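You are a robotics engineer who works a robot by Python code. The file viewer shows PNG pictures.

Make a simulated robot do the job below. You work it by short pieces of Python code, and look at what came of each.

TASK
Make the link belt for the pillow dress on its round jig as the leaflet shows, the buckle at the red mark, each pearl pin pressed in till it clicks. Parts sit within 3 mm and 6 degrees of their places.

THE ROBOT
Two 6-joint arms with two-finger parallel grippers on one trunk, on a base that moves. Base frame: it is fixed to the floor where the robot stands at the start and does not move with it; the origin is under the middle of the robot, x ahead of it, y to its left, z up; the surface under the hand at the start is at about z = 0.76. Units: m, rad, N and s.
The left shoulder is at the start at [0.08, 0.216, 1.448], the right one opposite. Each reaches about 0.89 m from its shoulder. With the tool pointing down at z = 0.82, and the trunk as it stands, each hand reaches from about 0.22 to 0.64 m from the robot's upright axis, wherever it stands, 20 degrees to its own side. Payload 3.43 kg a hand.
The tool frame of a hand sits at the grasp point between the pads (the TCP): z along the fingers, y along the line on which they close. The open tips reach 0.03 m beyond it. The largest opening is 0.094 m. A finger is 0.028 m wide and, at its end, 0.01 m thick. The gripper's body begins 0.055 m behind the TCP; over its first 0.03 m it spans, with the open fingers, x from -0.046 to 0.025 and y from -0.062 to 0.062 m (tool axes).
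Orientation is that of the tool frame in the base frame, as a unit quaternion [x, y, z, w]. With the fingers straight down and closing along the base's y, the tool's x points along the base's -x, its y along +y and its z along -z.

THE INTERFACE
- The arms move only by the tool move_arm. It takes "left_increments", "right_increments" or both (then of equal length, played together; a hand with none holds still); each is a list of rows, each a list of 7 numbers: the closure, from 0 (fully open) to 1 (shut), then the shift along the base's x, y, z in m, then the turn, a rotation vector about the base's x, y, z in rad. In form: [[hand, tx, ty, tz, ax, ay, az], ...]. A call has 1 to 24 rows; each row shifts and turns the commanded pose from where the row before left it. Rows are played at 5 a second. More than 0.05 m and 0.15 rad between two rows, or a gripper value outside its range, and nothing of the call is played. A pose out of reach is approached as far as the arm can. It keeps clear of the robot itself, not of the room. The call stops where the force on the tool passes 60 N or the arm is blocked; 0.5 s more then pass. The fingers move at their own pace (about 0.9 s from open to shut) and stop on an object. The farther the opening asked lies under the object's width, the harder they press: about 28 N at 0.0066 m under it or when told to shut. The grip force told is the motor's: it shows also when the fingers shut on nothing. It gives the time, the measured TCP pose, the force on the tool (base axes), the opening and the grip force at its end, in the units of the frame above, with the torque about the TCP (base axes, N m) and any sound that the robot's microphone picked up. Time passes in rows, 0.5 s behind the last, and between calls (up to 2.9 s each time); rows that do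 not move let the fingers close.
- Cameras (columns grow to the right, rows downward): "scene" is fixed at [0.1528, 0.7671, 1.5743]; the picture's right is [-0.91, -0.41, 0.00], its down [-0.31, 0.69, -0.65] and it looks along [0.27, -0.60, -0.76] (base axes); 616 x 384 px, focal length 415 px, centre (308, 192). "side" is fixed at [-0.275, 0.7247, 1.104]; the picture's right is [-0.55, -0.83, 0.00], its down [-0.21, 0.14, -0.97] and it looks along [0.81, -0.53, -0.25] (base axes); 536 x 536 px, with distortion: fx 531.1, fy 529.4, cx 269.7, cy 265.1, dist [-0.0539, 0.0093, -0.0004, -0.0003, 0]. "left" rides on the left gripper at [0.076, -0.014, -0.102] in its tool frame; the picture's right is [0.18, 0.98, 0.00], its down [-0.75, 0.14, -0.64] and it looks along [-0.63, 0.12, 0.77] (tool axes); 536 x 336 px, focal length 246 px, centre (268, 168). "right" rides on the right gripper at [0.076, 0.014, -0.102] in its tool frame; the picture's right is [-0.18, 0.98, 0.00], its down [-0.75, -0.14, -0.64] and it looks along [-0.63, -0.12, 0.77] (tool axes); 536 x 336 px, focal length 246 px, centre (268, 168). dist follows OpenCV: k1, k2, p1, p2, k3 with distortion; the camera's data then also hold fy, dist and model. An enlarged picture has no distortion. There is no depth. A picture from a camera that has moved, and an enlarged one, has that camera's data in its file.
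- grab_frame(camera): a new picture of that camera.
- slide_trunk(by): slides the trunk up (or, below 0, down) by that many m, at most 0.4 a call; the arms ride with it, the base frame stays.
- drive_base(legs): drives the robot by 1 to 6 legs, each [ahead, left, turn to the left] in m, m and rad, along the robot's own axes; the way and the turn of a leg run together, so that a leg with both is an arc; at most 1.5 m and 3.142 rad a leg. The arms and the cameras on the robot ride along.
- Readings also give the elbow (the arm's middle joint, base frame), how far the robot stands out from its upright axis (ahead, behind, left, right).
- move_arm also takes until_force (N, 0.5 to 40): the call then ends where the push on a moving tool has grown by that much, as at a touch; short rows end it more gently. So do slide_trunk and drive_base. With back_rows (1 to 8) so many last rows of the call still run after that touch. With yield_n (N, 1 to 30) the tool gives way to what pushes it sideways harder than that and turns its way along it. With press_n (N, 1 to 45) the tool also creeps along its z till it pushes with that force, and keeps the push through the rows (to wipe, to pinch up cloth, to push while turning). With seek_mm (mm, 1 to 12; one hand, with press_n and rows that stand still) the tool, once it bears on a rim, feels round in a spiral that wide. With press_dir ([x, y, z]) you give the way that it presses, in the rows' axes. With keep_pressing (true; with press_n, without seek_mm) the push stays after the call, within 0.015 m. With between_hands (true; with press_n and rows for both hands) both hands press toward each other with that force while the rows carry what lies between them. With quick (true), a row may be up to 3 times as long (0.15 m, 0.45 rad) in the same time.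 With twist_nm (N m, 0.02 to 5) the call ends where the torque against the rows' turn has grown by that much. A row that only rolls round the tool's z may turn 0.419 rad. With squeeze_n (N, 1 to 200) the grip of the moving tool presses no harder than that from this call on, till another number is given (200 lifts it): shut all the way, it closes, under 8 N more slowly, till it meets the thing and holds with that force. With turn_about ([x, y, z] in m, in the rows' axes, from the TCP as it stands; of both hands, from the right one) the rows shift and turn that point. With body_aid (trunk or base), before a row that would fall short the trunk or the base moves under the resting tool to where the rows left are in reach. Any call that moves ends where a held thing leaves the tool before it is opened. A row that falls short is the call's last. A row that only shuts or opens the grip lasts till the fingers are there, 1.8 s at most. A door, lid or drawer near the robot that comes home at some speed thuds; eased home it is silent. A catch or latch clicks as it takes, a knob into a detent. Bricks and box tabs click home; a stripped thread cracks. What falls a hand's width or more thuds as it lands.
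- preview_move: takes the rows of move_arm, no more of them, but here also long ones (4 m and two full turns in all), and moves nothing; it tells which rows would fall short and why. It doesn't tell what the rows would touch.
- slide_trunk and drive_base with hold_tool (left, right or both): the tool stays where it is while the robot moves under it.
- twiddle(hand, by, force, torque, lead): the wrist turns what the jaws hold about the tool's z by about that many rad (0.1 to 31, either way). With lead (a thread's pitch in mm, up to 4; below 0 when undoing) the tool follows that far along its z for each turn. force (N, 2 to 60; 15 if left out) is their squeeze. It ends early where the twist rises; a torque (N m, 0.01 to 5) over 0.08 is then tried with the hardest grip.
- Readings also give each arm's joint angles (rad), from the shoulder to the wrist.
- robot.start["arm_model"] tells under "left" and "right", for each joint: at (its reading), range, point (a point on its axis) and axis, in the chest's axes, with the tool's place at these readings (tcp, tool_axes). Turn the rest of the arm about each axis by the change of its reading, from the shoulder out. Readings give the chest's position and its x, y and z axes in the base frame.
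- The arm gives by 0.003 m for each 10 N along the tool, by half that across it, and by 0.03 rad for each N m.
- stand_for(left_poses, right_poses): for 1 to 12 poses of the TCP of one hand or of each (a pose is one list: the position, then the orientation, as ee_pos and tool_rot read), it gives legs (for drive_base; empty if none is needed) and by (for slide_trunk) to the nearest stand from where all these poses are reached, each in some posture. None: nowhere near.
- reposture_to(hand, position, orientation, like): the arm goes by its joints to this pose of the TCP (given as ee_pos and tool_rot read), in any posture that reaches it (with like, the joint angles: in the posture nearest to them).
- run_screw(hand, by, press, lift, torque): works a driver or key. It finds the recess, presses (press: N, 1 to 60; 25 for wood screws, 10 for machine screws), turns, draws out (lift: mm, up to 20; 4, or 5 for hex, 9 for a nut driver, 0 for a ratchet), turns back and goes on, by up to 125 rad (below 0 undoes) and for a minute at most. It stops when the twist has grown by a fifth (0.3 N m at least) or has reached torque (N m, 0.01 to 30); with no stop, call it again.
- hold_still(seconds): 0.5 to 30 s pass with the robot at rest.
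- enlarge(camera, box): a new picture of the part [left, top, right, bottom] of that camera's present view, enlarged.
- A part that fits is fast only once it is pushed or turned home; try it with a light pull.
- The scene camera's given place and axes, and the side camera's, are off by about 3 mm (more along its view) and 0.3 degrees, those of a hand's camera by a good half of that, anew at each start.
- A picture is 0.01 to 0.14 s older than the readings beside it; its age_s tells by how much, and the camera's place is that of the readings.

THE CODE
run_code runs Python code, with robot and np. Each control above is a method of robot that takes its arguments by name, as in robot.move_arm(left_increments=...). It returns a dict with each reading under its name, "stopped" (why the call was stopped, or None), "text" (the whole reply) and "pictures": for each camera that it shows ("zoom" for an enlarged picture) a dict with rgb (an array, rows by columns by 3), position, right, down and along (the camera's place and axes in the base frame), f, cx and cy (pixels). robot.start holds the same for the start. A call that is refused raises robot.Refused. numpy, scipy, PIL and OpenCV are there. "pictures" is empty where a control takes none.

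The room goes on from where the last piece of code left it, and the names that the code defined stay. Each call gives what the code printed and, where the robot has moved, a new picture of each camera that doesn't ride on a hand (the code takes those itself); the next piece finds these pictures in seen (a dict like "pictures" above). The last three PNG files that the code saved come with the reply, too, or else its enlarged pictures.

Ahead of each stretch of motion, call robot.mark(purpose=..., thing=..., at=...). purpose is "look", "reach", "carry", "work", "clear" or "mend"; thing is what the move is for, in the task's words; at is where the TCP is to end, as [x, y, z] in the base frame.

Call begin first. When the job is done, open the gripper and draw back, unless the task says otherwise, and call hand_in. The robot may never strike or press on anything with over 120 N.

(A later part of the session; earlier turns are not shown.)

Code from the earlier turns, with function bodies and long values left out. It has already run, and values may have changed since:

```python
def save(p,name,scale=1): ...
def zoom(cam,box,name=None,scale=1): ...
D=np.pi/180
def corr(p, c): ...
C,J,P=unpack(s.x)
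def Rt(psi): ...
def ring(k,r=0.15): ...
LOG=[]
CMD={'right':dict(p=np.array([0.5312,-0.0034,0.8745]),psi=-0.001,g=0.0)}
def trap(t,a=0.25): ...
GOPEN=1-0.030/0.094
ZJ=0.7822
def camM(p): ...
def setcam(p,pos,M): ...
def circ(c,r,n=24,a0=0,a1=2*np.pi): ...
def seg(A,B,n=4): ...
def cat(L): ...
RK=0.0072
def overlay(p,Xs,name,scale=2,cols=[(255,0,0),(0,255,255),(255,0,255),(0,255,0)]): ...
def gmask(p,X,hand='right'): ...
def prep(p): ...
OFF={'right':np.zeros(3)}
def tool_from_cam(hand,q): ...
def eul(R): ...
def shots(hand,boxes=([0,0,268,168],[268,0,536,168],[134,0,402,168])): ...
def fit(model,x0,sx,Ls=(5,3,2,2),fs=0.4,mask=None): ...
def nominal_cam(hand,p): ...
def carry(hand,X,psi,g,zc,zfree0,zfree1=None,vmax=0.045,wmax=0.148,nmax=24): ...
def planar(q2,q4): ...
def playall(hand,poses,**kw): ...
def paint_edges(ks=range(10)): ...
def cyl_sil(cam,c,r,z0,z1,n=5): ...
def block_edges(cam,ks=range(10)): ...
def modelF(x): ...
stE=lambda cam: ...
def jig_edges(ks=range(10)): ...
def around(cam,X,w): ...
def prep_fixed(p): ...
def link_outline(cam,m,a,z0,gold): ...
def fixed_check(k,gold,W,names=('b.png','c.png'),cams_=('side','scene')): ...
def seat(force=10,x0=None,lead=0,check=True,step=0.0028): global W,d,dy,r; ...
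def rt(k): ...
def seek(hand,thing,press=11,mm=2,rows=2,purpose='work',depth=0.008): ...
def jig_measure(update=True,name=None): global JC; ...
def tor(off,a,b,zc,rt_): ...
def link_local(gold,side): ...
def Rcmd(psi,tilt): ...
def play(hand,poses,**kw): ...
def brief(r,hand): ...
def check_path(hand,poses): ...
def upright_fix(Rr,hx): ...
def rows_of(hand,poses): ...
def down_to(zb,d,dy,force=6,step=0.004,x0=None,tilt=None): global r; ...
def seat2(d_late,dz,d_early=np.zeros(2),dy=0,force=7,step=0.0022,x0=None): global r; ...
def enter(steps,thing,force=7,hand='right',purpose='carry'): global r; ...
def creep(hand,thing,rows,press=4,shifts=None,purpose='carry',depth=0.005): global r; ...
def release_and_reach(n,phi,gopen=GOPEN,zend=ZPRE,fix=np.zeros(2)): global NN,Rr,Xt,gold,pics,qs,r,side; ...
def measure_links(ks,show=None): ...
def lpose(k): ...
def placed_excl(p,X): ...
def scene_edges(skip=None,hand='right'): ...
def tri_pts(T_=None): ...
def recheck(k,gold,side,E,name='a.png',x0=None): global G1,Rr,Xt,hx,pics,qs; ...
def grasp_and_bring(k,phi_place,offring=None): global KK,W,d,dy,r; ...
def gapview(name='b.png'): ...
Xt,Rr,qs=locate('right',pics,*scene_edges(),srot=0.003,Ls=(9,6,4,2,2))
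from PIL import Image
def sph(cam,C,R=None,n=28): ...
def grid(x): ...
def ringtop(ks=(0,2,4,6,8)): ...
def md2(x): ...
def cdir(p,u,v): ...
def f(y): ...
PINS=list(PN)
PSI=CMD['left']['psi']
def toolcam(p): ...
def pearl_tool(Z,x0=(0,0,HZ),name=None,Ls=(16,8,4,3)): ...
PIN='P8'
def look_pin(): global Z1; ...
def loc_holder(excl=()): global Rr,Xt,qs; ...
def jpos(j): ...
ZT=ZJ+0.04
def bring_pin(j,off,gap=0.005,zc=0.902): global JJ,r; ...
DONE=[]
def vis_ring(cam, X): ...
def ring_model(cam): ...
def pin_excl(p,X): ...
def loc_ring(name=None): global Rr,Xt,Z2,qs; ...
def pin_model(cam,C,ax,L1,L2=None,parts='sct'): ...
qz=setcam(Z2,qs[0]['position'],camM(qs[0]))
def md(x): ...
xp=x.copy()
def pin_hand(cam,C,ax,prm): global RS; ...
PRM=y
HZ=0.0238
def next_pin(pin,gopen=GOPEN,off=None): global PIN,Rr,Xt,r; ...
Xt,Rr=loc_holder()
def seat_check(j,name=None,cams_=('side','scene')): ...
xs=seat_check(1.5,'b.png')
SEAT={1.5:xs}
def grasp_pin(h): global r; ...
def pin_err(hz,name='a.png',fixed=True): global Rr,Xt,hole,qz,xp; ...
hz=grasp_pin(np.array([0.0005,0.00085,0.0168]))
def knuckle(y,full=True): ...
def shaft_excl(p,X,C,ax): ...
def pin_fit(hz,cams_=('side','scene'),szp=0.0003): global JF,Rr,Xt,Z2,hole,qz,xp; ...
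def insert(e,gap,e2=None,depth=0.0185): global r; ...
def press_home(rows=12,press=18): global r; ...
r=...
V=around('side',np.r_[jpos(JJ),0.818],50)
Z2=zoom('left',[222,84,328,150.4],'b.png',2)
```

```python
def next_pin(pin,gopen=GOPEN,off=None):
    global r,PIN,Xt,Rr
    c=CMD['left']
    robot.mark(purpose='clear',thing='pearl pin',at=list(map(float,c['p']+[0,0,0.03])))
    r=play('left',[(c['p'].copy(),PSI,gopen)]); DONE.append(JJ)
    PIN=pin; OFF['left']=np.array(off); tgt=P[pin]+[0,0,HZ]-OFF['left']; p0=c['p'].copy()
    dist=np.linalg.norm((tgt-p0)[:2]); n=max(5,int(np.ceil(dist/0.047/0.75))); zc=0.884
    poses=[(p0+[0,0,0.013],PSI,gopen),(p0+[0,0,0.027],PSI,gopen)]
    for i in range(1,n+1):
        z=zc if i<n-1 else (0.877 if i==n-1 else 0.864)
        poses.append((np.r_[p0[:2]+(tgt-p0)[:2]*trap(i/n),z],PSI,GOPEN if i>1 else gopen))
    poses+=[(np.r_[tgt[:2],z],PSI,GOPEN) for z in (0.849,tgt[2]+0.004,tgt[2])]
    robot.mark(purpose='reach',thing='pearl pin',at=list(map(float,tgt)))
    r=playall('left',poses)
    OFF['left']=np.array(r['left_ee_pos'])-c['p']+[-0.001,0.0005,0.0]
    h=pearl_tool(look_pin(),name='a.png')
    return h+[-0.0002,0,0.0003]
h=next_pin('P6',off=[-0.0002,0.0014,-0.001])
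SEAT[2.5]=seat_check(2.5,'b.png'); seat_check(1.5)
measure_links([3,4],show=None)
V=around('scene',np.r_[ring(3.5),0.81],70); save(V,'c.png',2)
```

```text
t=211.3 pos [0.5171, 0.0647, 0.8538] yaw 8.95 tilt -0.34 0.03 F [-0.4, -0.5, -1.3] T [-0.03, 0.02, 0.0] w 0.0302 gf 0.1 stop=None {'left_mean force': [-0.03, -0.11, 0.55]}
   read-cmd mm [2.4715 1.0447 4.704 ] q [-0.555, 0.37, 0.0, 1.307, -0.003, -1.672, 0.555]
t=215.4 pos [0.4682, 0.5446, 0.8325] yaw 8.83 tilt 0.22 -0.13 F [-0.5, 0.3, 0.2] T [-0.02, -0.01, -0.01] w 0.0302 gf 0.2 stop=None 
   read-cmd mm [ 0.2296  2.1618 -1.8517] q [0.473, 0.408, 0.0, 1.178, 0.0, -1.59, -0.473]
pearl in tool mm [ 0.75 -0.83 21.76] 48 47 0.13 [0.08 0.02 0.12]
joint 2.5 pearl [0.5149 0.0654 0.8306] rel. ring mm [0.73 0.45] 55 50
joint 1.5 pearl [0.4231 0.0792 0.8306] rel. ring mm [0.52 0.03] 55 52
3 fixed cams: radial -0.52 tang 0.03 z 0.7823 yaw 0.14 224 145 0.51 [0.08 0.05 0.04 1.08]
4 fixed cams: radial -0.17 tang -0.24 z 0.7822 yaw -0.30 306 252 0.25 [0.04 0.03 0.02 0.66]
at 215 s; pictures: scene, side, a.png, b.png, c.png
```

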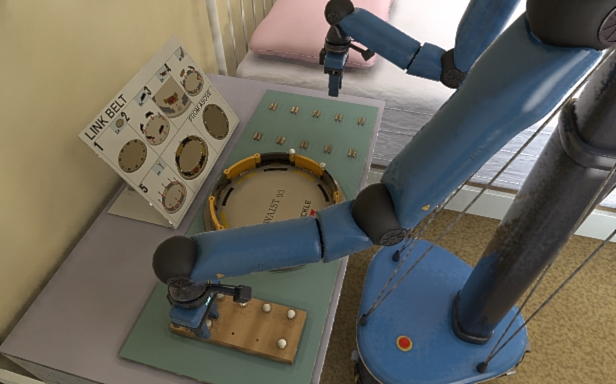

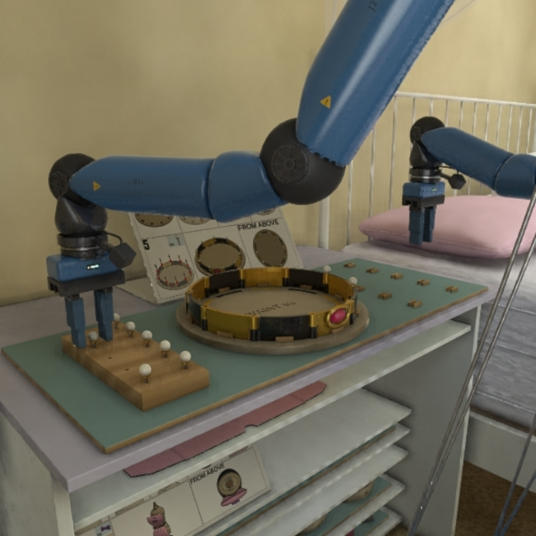

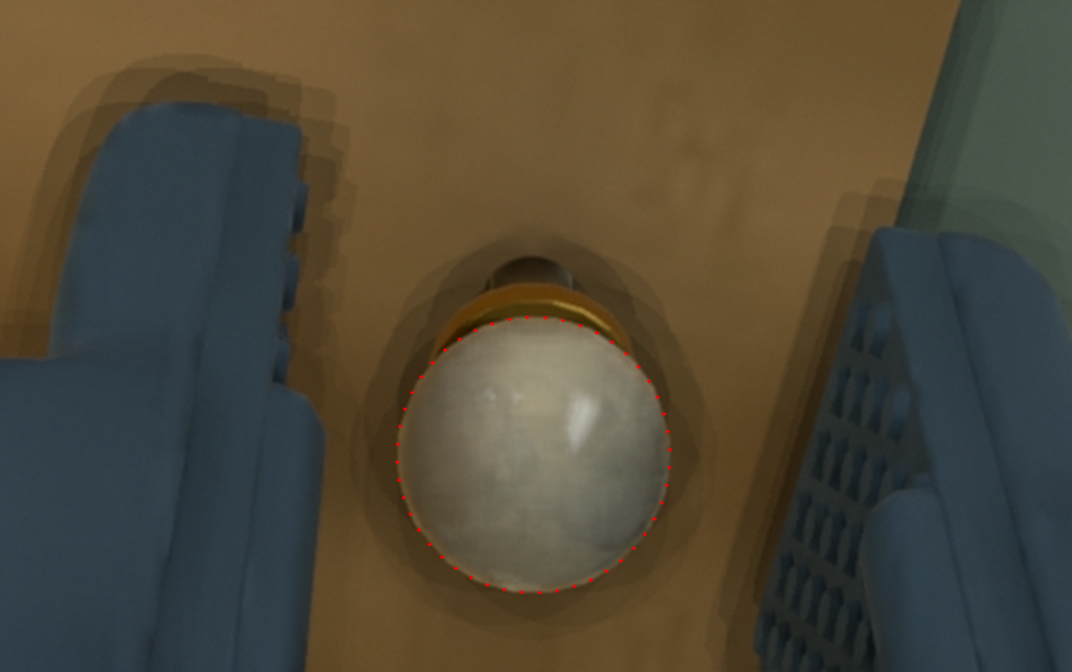

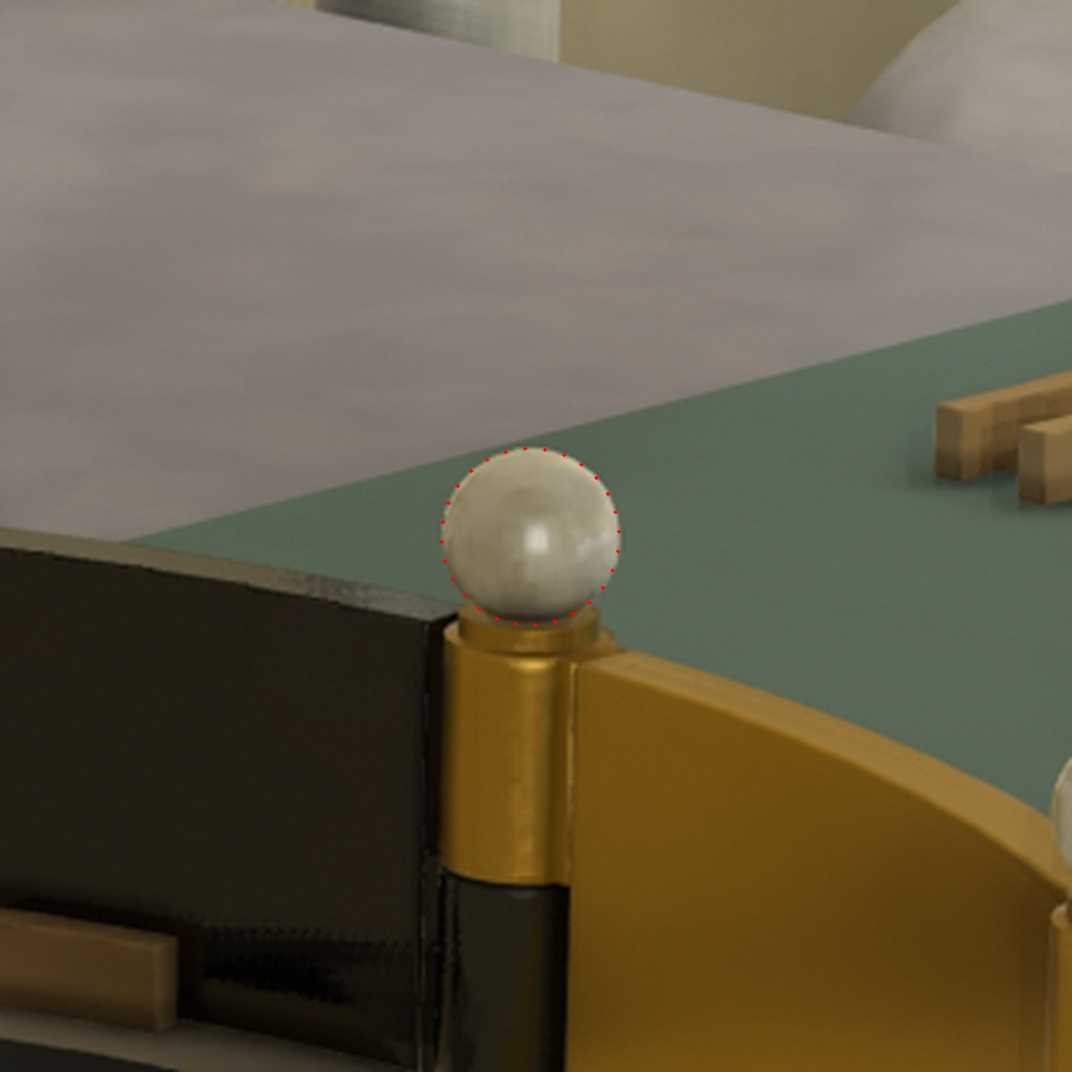

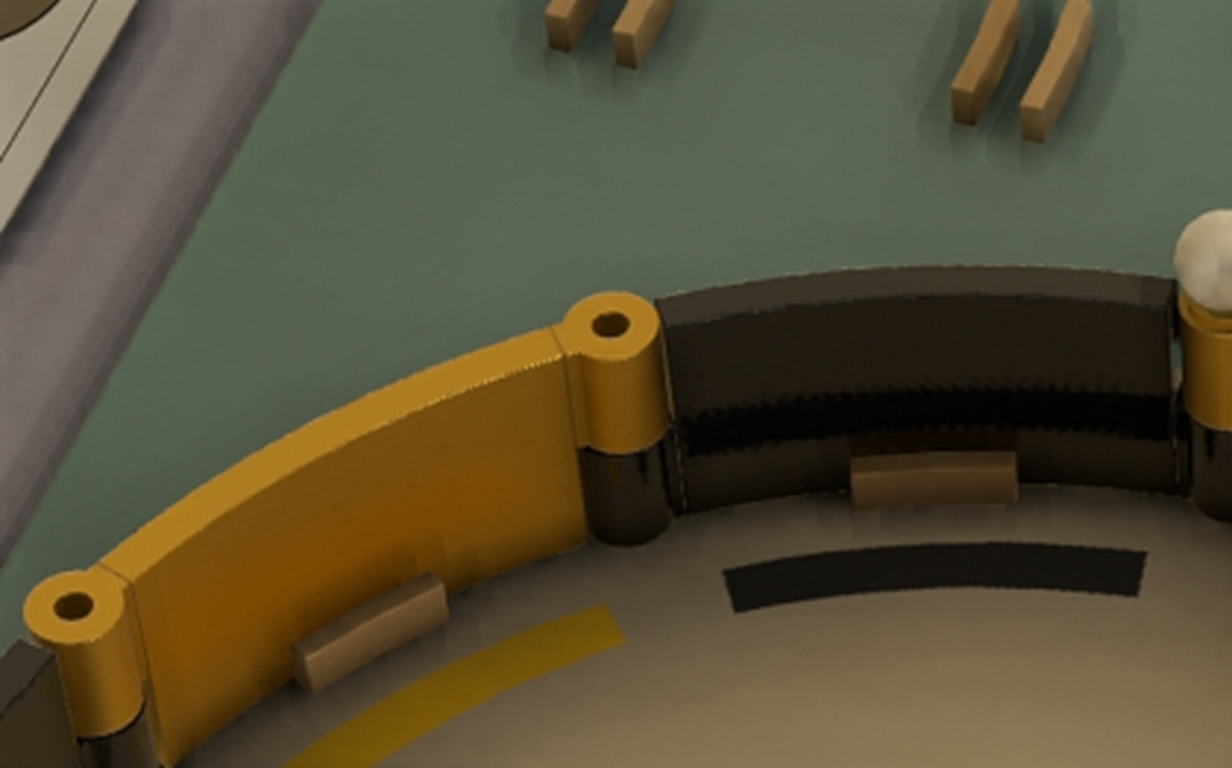

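```python
hz=grasp_pin(h)
r=bring_pin(3.5,OFF['left']+[-0.0008,0.0003,0.0002])
e,gap=pin_fit(hz)
```

```text
shift [-0.33 -0.76  1.74]
t=216.3 pos [0.4677, 0.5418, 0.8327] yaw 8.83 tilt 0.22 -0.13 F [-0.6, -0.1, 0.7] T [0.01, 0.02, 0.01] w 0.0131 gf 27.7 stop=None 
   read-cmd mm [ 0.0555  0.1228 -3.3899] q [0.471, 0.401, 0.0, 1.192, 0.0, -1.597, -0.471]
pearl in tool mm [-0.15  0.   23.19] 31 27 0.22 [0.13 0.04 0.22]
holder locate: tcp [0.4675 0.543  0.8331] off [-0.11  1.33 -3.  ] [ 8.82  0.09 -0.13] 149 139 0.13
holder place in tool [-0.4   0.83 23.53]
t=220.4 pos [0.5988, 0.1071, 0.8926] yaw 8.83 tilt 0.22 -0.13 F [0.5, -0.2, -0.8] T [0.05, 0.01, 0.03] w 0.0131 gf 27.5 stop=None 
   read-cmd mm [ 1.7052  1.5094 -2.6498] q [-0.422, 0.585, 0.0, 1.077, 0.003, -1.665, 0.424]
tcp [0.5969 0.1075 0.8923] -read [-1.9   0.37 -0.31] pearl in tool [-0.43  0.08 23.76] lean [-0.24  0.7 ] hole-map [ 0.09 -0.15] 760 655 0.28
hole-tip mm [-0.81 -1.01] hole-pearl [-0.98 -0.5 ] gap 5.0
at 220 s; pictures: scene, side, a.png
```

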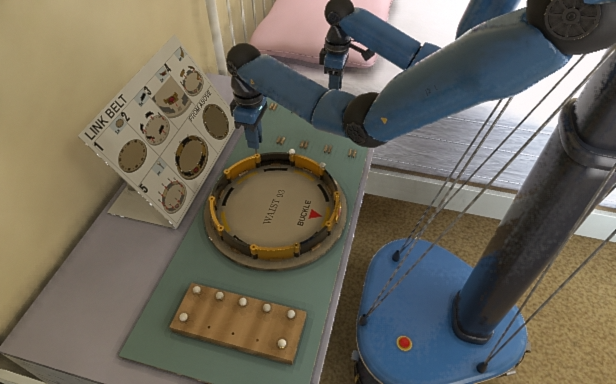

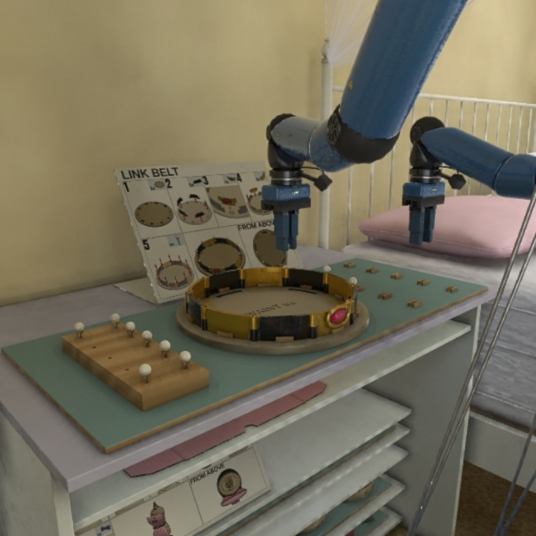

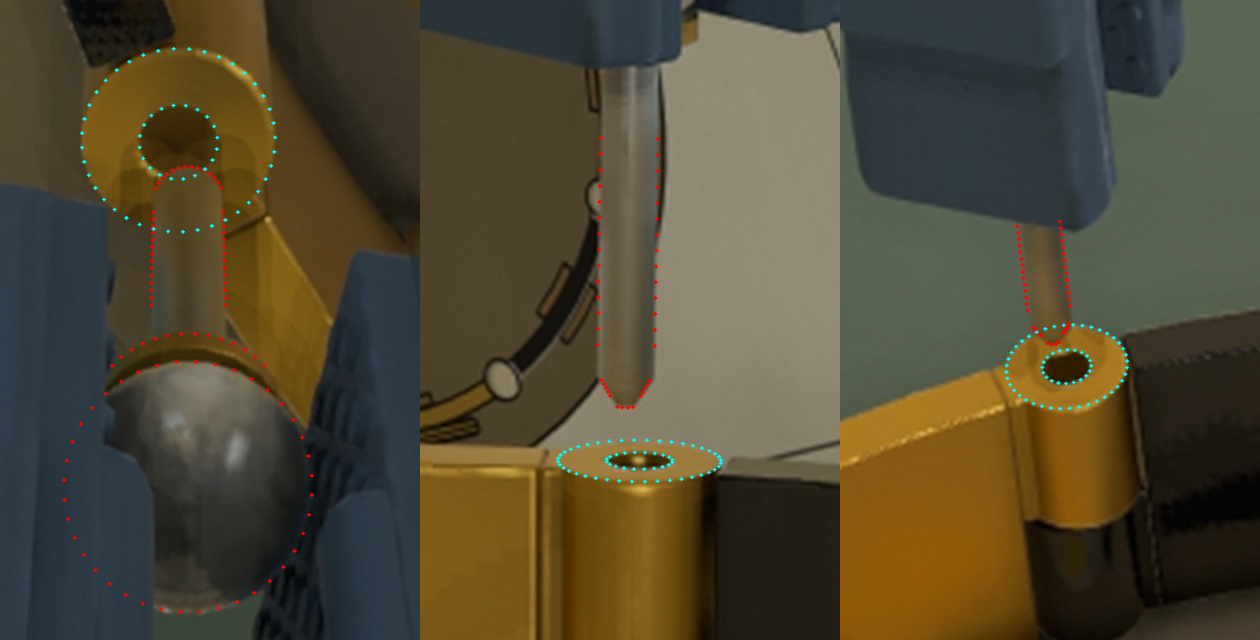

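```python
r=insert(e*0.85+[-0.0001,0],gap,e*0.85+[-0.0004,0])
if not r['stopped']: r=press_home()
V=around('side',np.r_[jpos(JJ),0.818],50); overlay(V,[circ([*hole,ZT],RK,14)[0]],'a.png')
```

```text
t=222.7 pos [0.5972, 0.1065, 0.868] yaw 8.83 tilt 0.11 -0.12 F [-0.8, 0.3, 0.5] T [0.02, -0.01, -0.01] w 0.0131 gf 28.0 stop=None 
   read-cmd mm [ 1.2446  1.6159 -3.7627] q [-0.426, 0.586, 0.0, 1.002, 0.002, -1.59, 0.426]
t=225.2 pos [0.5976, 0.106, 0.8543] yaw 8.95 tilt -0.36 -0.20 F [-1.9, 0.6, 18.2] T [0.03, 0.07, -0.04] w 0.0131 gf 28.4 stop=None {'left_mean force': [-0.71, 0.84, 10.78], 'heard': 'snap'}
   read-cmd mm [  1.6446   1.1159 -17.4627] q [-0.426, 0.6, 0.0, 0.925, 0.002, -1.522, 0.424]
heard snap z 0.8543
at 225 s; pictures: scene, side, a.png
```

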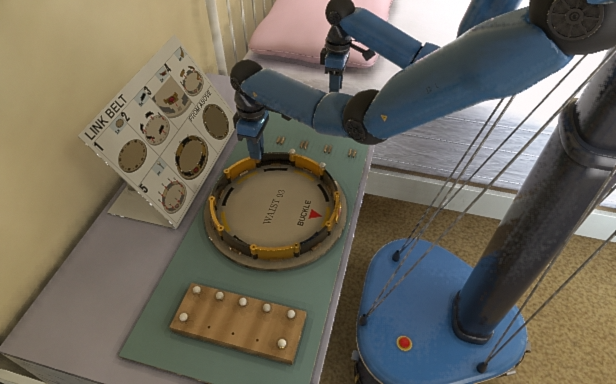

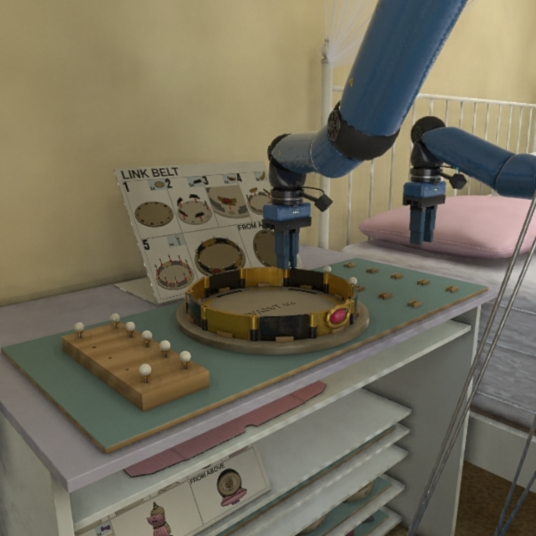

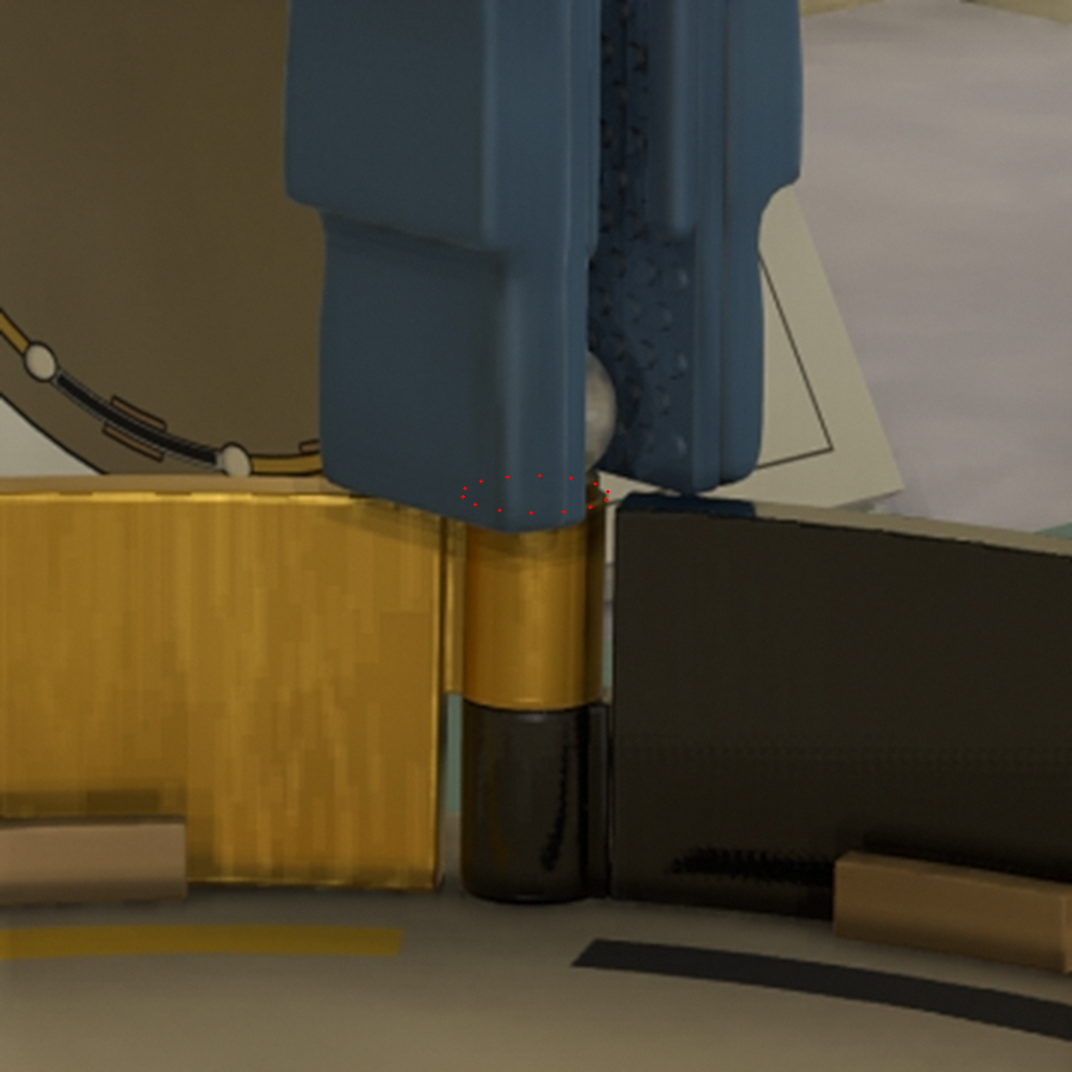

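```python
def db(v,d=0.00035): v=np.array(v,float); return np.sign(v)*np.maximum(0,abs(v)-d)
def grasp_pin(h):
    global r
    c=CMD['left']; Rn=Rt(PSI); eh=h-[0,0,HZ]; assert abs(eh).max()<0.005
    dv=Rn@np.r_[db(eh[:2],0.0004),eh[2]]; p0=c['p'].copy(); tgt=p0+dv; print('shift',np.round(dv*1000,2))
    robot.mark(purpose='reach',thing='pearl pin',at=list(map(float,tgt)))
    pre=[(p0+dv*0.7,PSI,GOPEN+0.04),(tgt,PSI,GOPEN+0.08)] if np.linalg.norm(dv)>0.003 else [(tgt,PSI,GOPEN+0.06)]
    r=play('left',pre+[(tgt,PSI,1.0)]); assert 0.012<r['left_gripper_width']<0.0145 and not r['stopped']
    PINS.remove(PIN)
    h2=pearl_tool(look_pin(),x0=(0,0,HZ))
    OFF['left']=np.array(r['left_ee_pos'])-c['p']+[-0.0006,0.0009,0.0003]
    OFF['left']=0.5*OFF['left']+0.5*(P[PIN]+[0,0,h2[2]+0.0004]-Rn@np.r_[h2[:2]-[0.0002,0],0]-c['p']); print('off',np.round(OFF['left']*1000,2))
    return h2[2]+0.0004
h=next_pin('P5',off=[0.0003,0.0021,-0.0025])
SEAT[3.5]=seat_check(3.5,'b.png'); measure_links([4,5])
hz=grasp_pin(h)
r=bring_pin(4.5,OFF['left']+[-0.0003,0.0003,0.0002])
e,gap=pin_fit(hz)
```

```text
t=226.9 pos [0.5985, 0.1058, 0.8525] yaw 8.95 tilt -0.36 -0.20 F [-0.8, 0.1, 0.1] T [0.01, 0.0, 0.0] w 0.0303 gf 0.0 stop=None {'left_mean force': [-0.07, -0.11, 0.21]}
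   read-cmd mm [2.5446 0.9159 4.024 ] q [-0.426, 0.597, 0.0, 0.937, 0.002, -1.529, 0.426]
t=230.9 pos [0.5183, 0.5517, 0.833] yaw 8.83 tilt 0.01 0.11 F [-0.9, 0.3, -0.5] T [0.04, 0.02, 0.02] w 0.0303 gf 0.0 stop=None 
   read-cmd mm [ 1.456   2.072  -2.8517] q [0.429, 0.571, 0.0, 0.915, -0.002, -1.484, -0.429]
pearl in tool mm [ 1.14 -0.24 22.46] 48 46 0.11 [0.08 0.02 0.13]
joint 3.5 pearl [0.5971 0.107  0.8306] rel. ring mm [ 0.48 -0.19] 55 51
4 fixed cams: radial -0.37 tang 0.68 z 0.7822 yaw 0.47 289 230 0.28 [0.05 0.03 0.02 0.78]
5 fixed cams: radial -0.18 tang -0.18 z 0.7821 yaw 0.33 203 122 0.51 [0.05 0.06 0.03 0.88]
shift [-0.53 -0.08  1.04]
t=231.6 pos [0.5186, 0.5504, 0.8333] yaw 8.83 tilt -0.11 0.12 F [0.5, -0.1, -0.1] T [0.01, 0.0, 0.01] w 0.0133 gf 27.9 stop=None 
   read-cmd mm [ 2.2885  0.8548 -3.5868] q [0.429, 0.565, 0.0, 0.923, -0.002, -1.489, -0.429]
pearl in tool mm [ 0.51  0.01 23.17] 32 27 0.19 [0.12 0.04 0.21]
off [ 1.41  1.99 -3.53]
t=235.5 pos [0.6384, 0.1909, 0.8917] yaw 8.83 tilt 0.01 0.11 F [-0.3, 0.4, -0.5] T [-0.03, 0.0, -0.01] w 0.0133 gf 28.0 stop=None 
   read-cmd mm [ 1.4043  2.3683 -4.0735] q [-0.267, 0.674, 0.0, 0.92, -0.002, -1.593, 0.265]
tcp [0.6369 0.1902 0.8919] -read [-1.53 -0.75  0.18] pearl in tool [ 0.31  0.07 23.6 ] lean [1.16 0.05] hole-map [ 0.05 -0.19] 516 426 0.26
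hole-tip mm [0.77 0.36] hole-pearl [1.61 0.4 ] gap 4.7
at 235 s; pictures: scene, side, b.png, a.png
```

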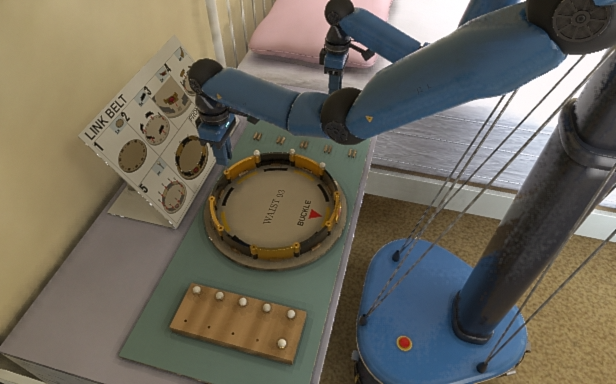

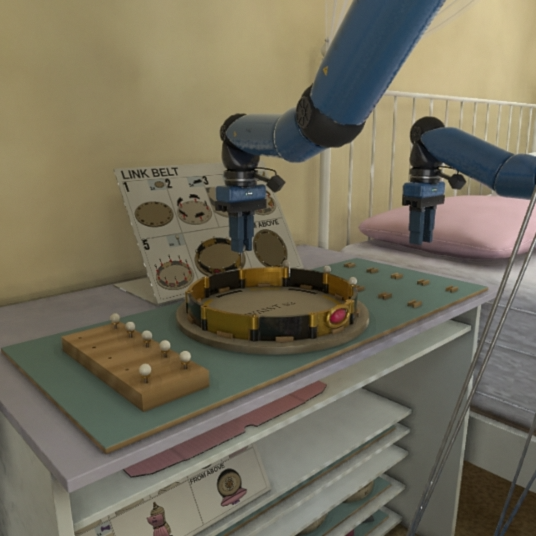

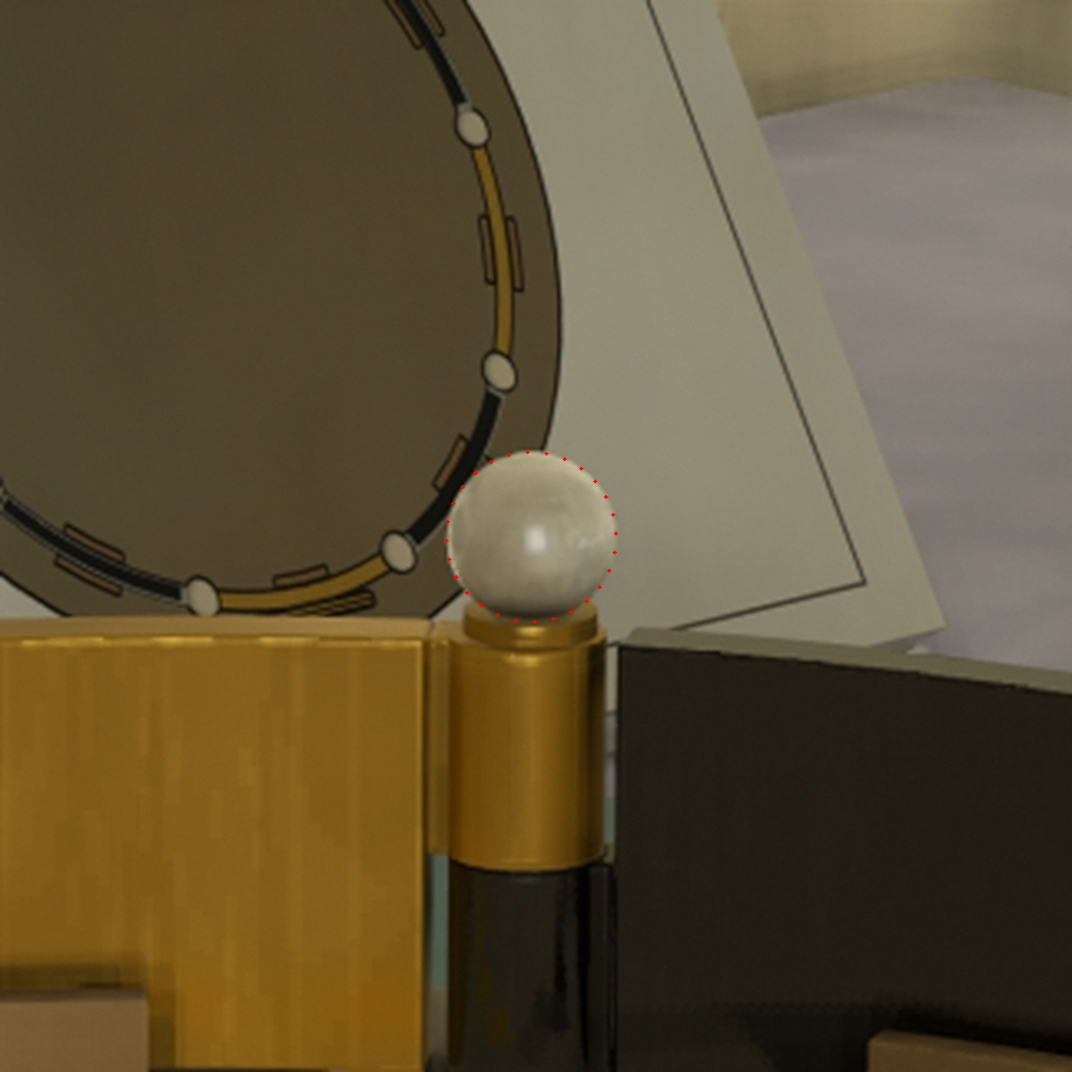

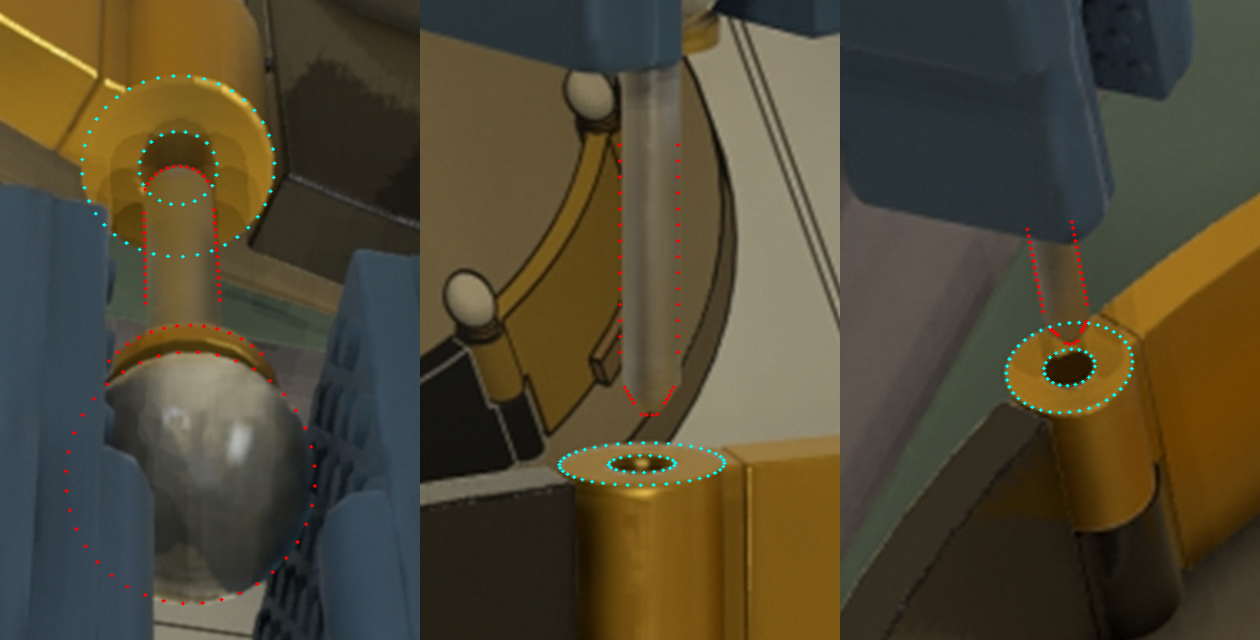

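```python
r=insert([0.0005,0.00015],gap,[0.0008,-0.0001])
if not r['stopped']: r=press_home()
V=around('side',np.r_[jpos(JJ),0.818],50); overlay(V,[circ([*hole,ZT],RK,14)[0]],'a.png')
Vb=around('side',np.r_[ring(0),0.815],110); save(Vb,'b.png',2)
Vb=around('scene',np.r_[ring(0),0.815],100); save(Vb,'c.png',2)
```

```text
t=237.7 pos [0.6391, 0.1886, 0.8689] yaw 8.83 tilt 0.02 0.23 F [-0.3, 0.6, 2.0] T [-0.01, 0.0, 0.0] w 0.0133 gf 28.0 stop=None 
   read-cmd mm [ 1.3043  0.1683 -3.6435] q [-0.267, 0.693, 0.0, 0.815, -0.003, -1.508, 0.267]
t=240.2 pos [0.6404, 0.1887, 0.8539] yaw 8.72 tilt -0.44 0.26 F [-1.9, 0.6, 17.2] T [0.02, 0.05, -0.03] w 0.0133 gf 27.9 stop=None {'left_mean force': [-0.63, 0.89, 10.33], 'heard': 'snap'}
   read-cmd mm [  2.6043   0.2683 -18.6435] q [-0.265, 0.723, 0.0, 0.703, -0.002, -1.422, 0.265]
heard snap z 0.8539
at 240 s; pictures: scene, side, a.png, b.png, c.png
```

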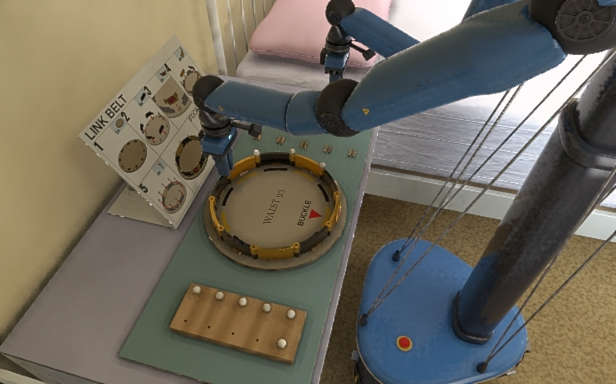

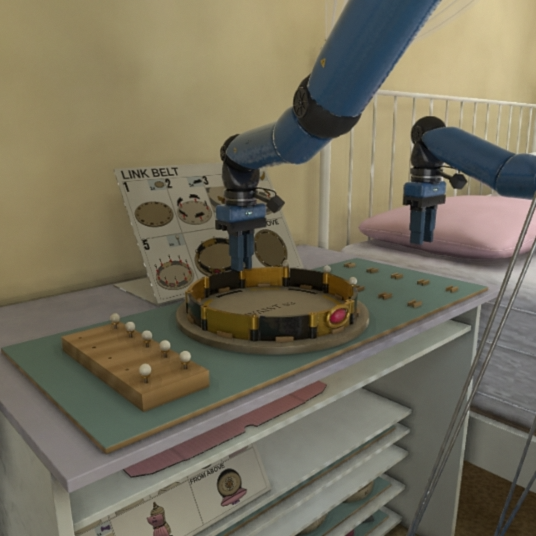

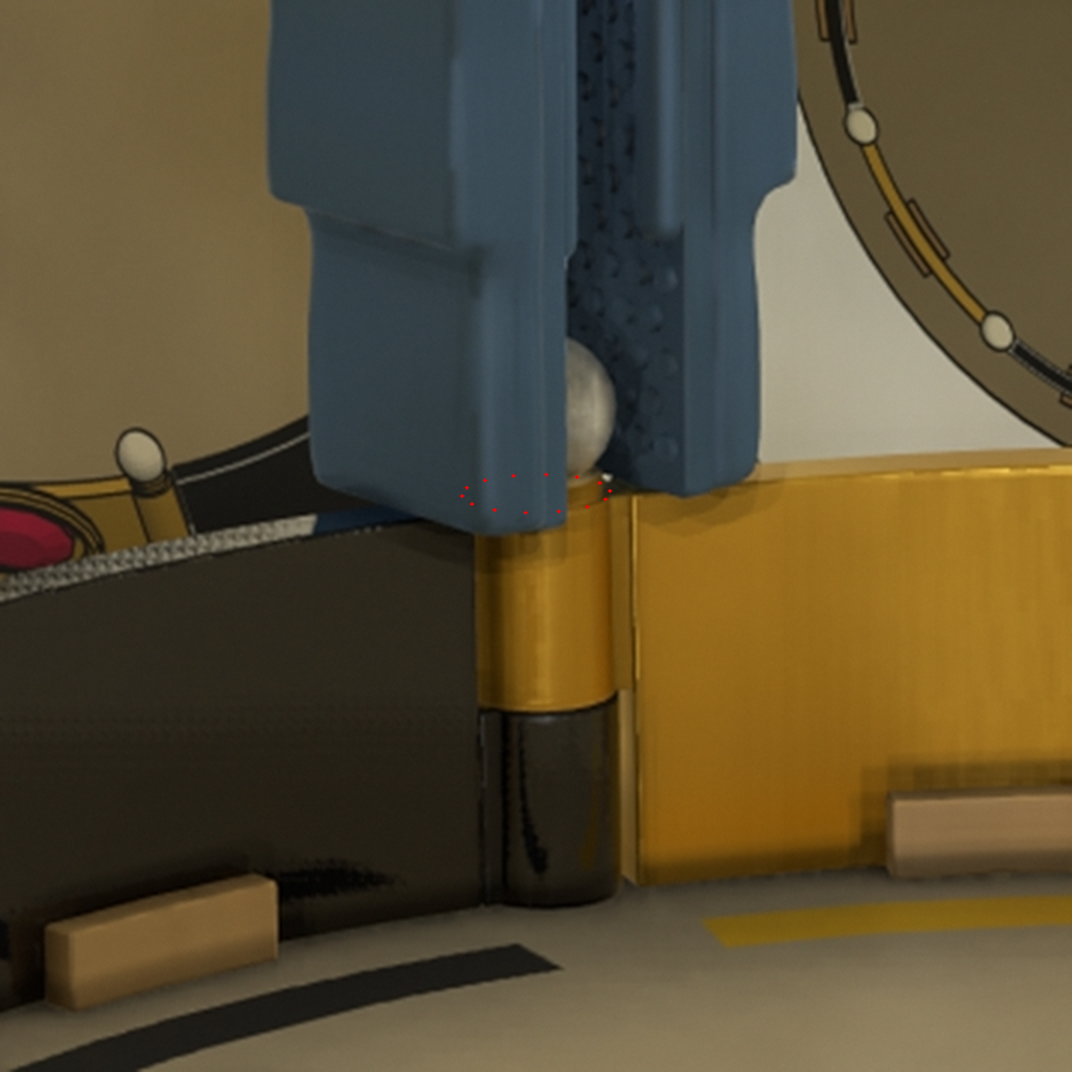

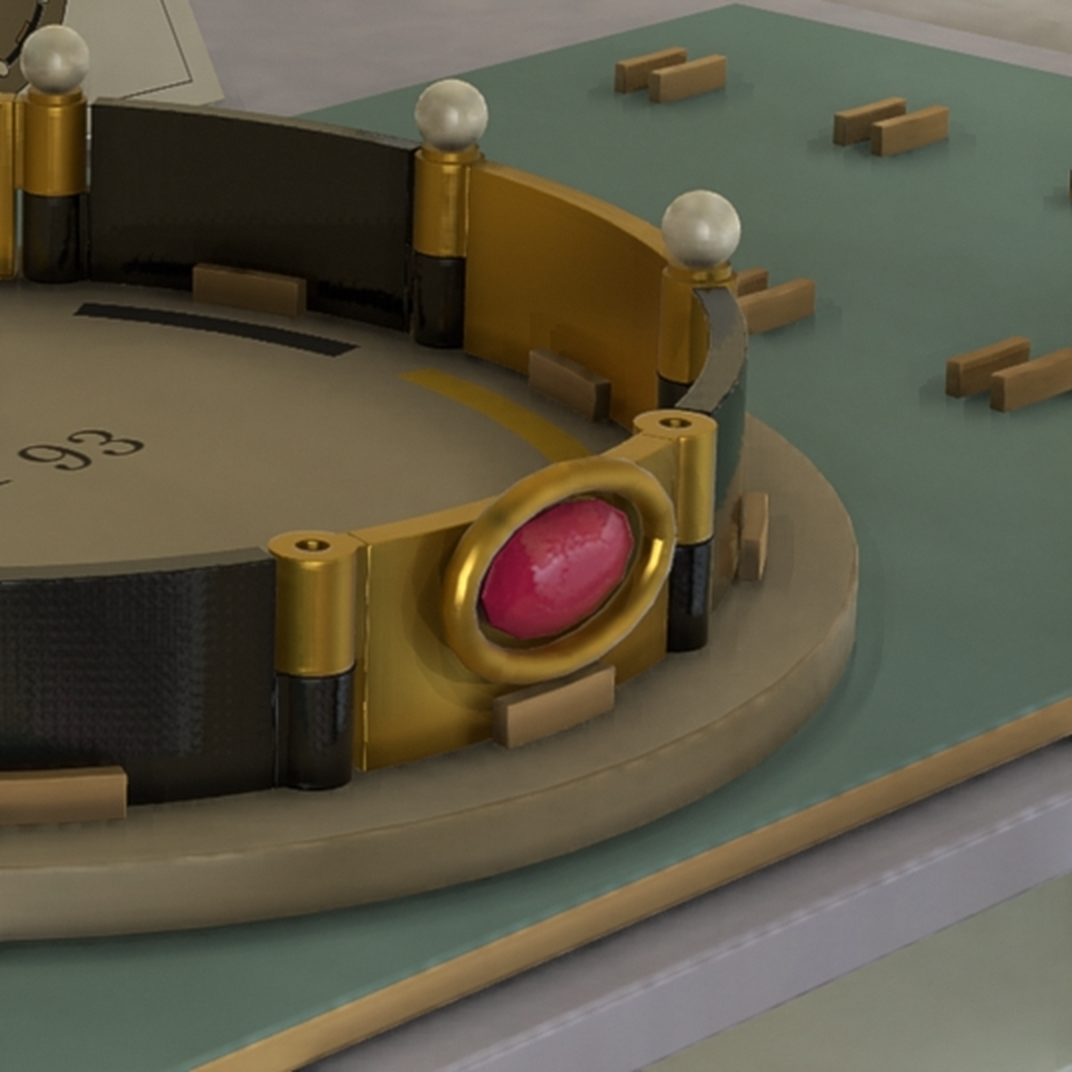

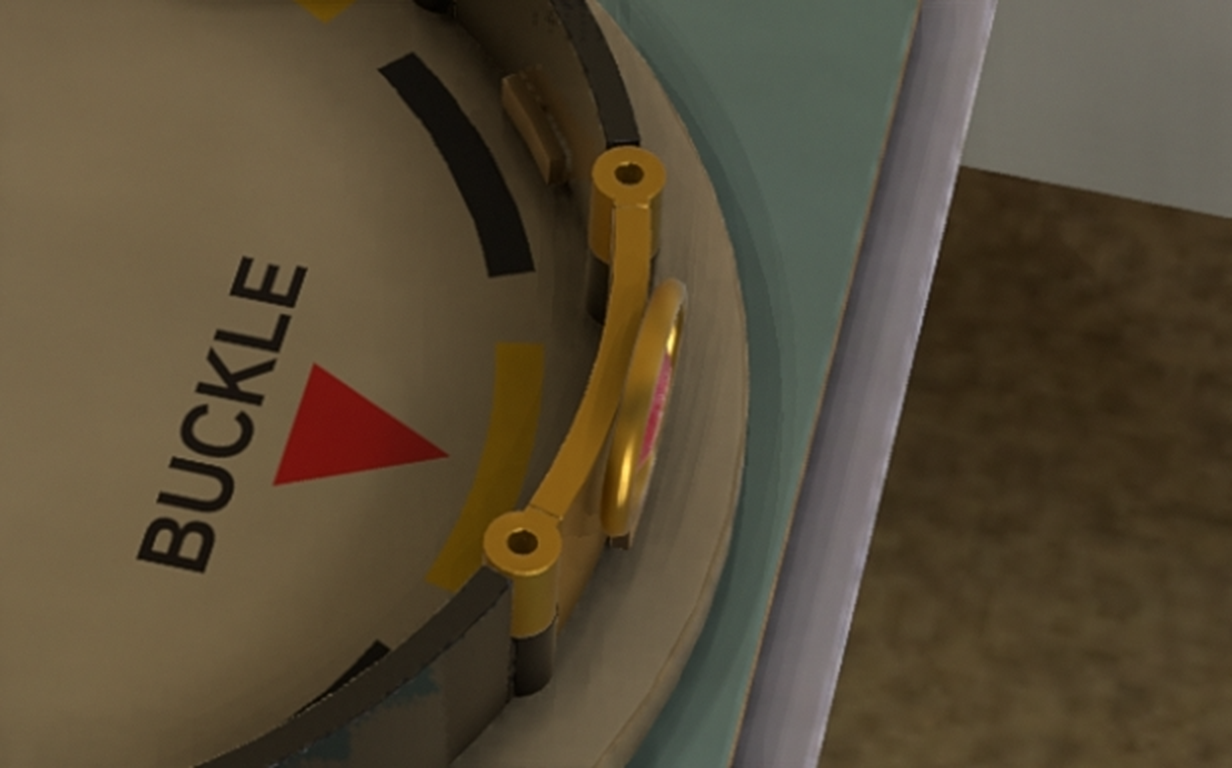

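```python
measure_links([0,1,9])
h=next_pin('P9',off=[0.0003,0.0018,-0.0025])
SEAT[4.5]=seat_check(4.5,'b.png')
hz=grasp_pin(h)
r=bring_pin(0.5,OFF['left']+[-0.0006,0.0,0.0004])
e,gap=pin_fit(hz)
```

```text
0 fixed cams: radial -0.38 tang 0.06 z 0.7821 yaw 0.02 280 224 0.32 [0.02 0.04 0.02 0.42]
1 fixed cams: radial -0.37 tang 0.50 z 0.7819 yaw -0.19 204 99 0.71 [0.02 0.09 0.05 0.69]
9 fixed cams: radial -0.28 tang 0.18 z 0.7822 yaw -0.08 222 117 0.66 [0.04 0.03 0.03 0.72]
t=242.3 pos [0.6406, 0.1888, 0.8543] yaw 8.72 tilt -0.44 0.26 F [-0.4, 0.1, 0.7] T [0.02, -0.02, -0.04] w 0.0303 gf 0.2 stop=None {'left_mean force': [-0.01, -0.21, 0.34]}
   read-cmd mm [2.8043 0.3683 5.904 ] q [-0.267, 0.714, 0.0, 0.723, -0.003, -1.431, 0.267]
t=246.5 pos [0.3208, 0.5209, 0.8309] yaw 8.72 tilt 0.11 -0.12 F [-0.2, -0.9, -0.6] T [0.0, -0.02, 0.0] w 0.0303 gf 0.1 stop=None 
   read-cmd mm [ 1.4503  2.5311 -4.9517] q [0.658, 0.03, 0.0, 1.689, 0.0, -1.723, -0.658]
pearl in tool mm [ 0.07 -0.89 21.43] 48 47 0.15 [0.08 0.02 0.13]
joint 4.5 pearl [0.6388 0.1902 0.8307] rel. ring mm [0.28 0.22] 55 49
shift [ 0.08 -0.49  2.07]
t=247.4 pos [0.3198, 0.5194, 0.8346] yaw 8.72 tilt 0.11 -0.12 F [-0.8, 0.3, 0.5] T [-0.02, 0.02, 0.01] w 0.0133 gf 28.1 stop=None 
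   read-cmd mm [ 0.3749  1.5162 -3.3209] q [0.654, 0.03, 0.0, 1.7, 0.0, -1.731, -0.654]
pearl in tool mm [ 0.75 -0.02 23.92] 32 27 0.24 [0.12 0.04 0.22]
off [ 0.27  2.4  -3.54]
t=251.0 pos [0.3584, 0.1437, 0.8918] yaw 8.72 tilt 0.23 -0.02 F [-0.2, 0.4, 0.0] T [-0.01, -0.01, 0.0] w 0.0133 gf 28.2 stop=None 
   read-cmd mm [ 0.8413  1.5651 -3.7855] q [-0.517, -0.101, 0.0, 2.021, 0.002, -1.923, 0.517]
tcp [0.3569 0.1442 0.8918] -read [-1.51  0.53  0.03] pearl in tool [ 0.05  0.18 25.11] lean [0.55 0.52] hole-map [-0.07  0.03] 585 524 0.22
hole-tip mm [-0.01 -0.24] hole-pearl [0.38 0.14] gap 3.2
at 251 s; pictures: scene, side, b.png, a.png
```

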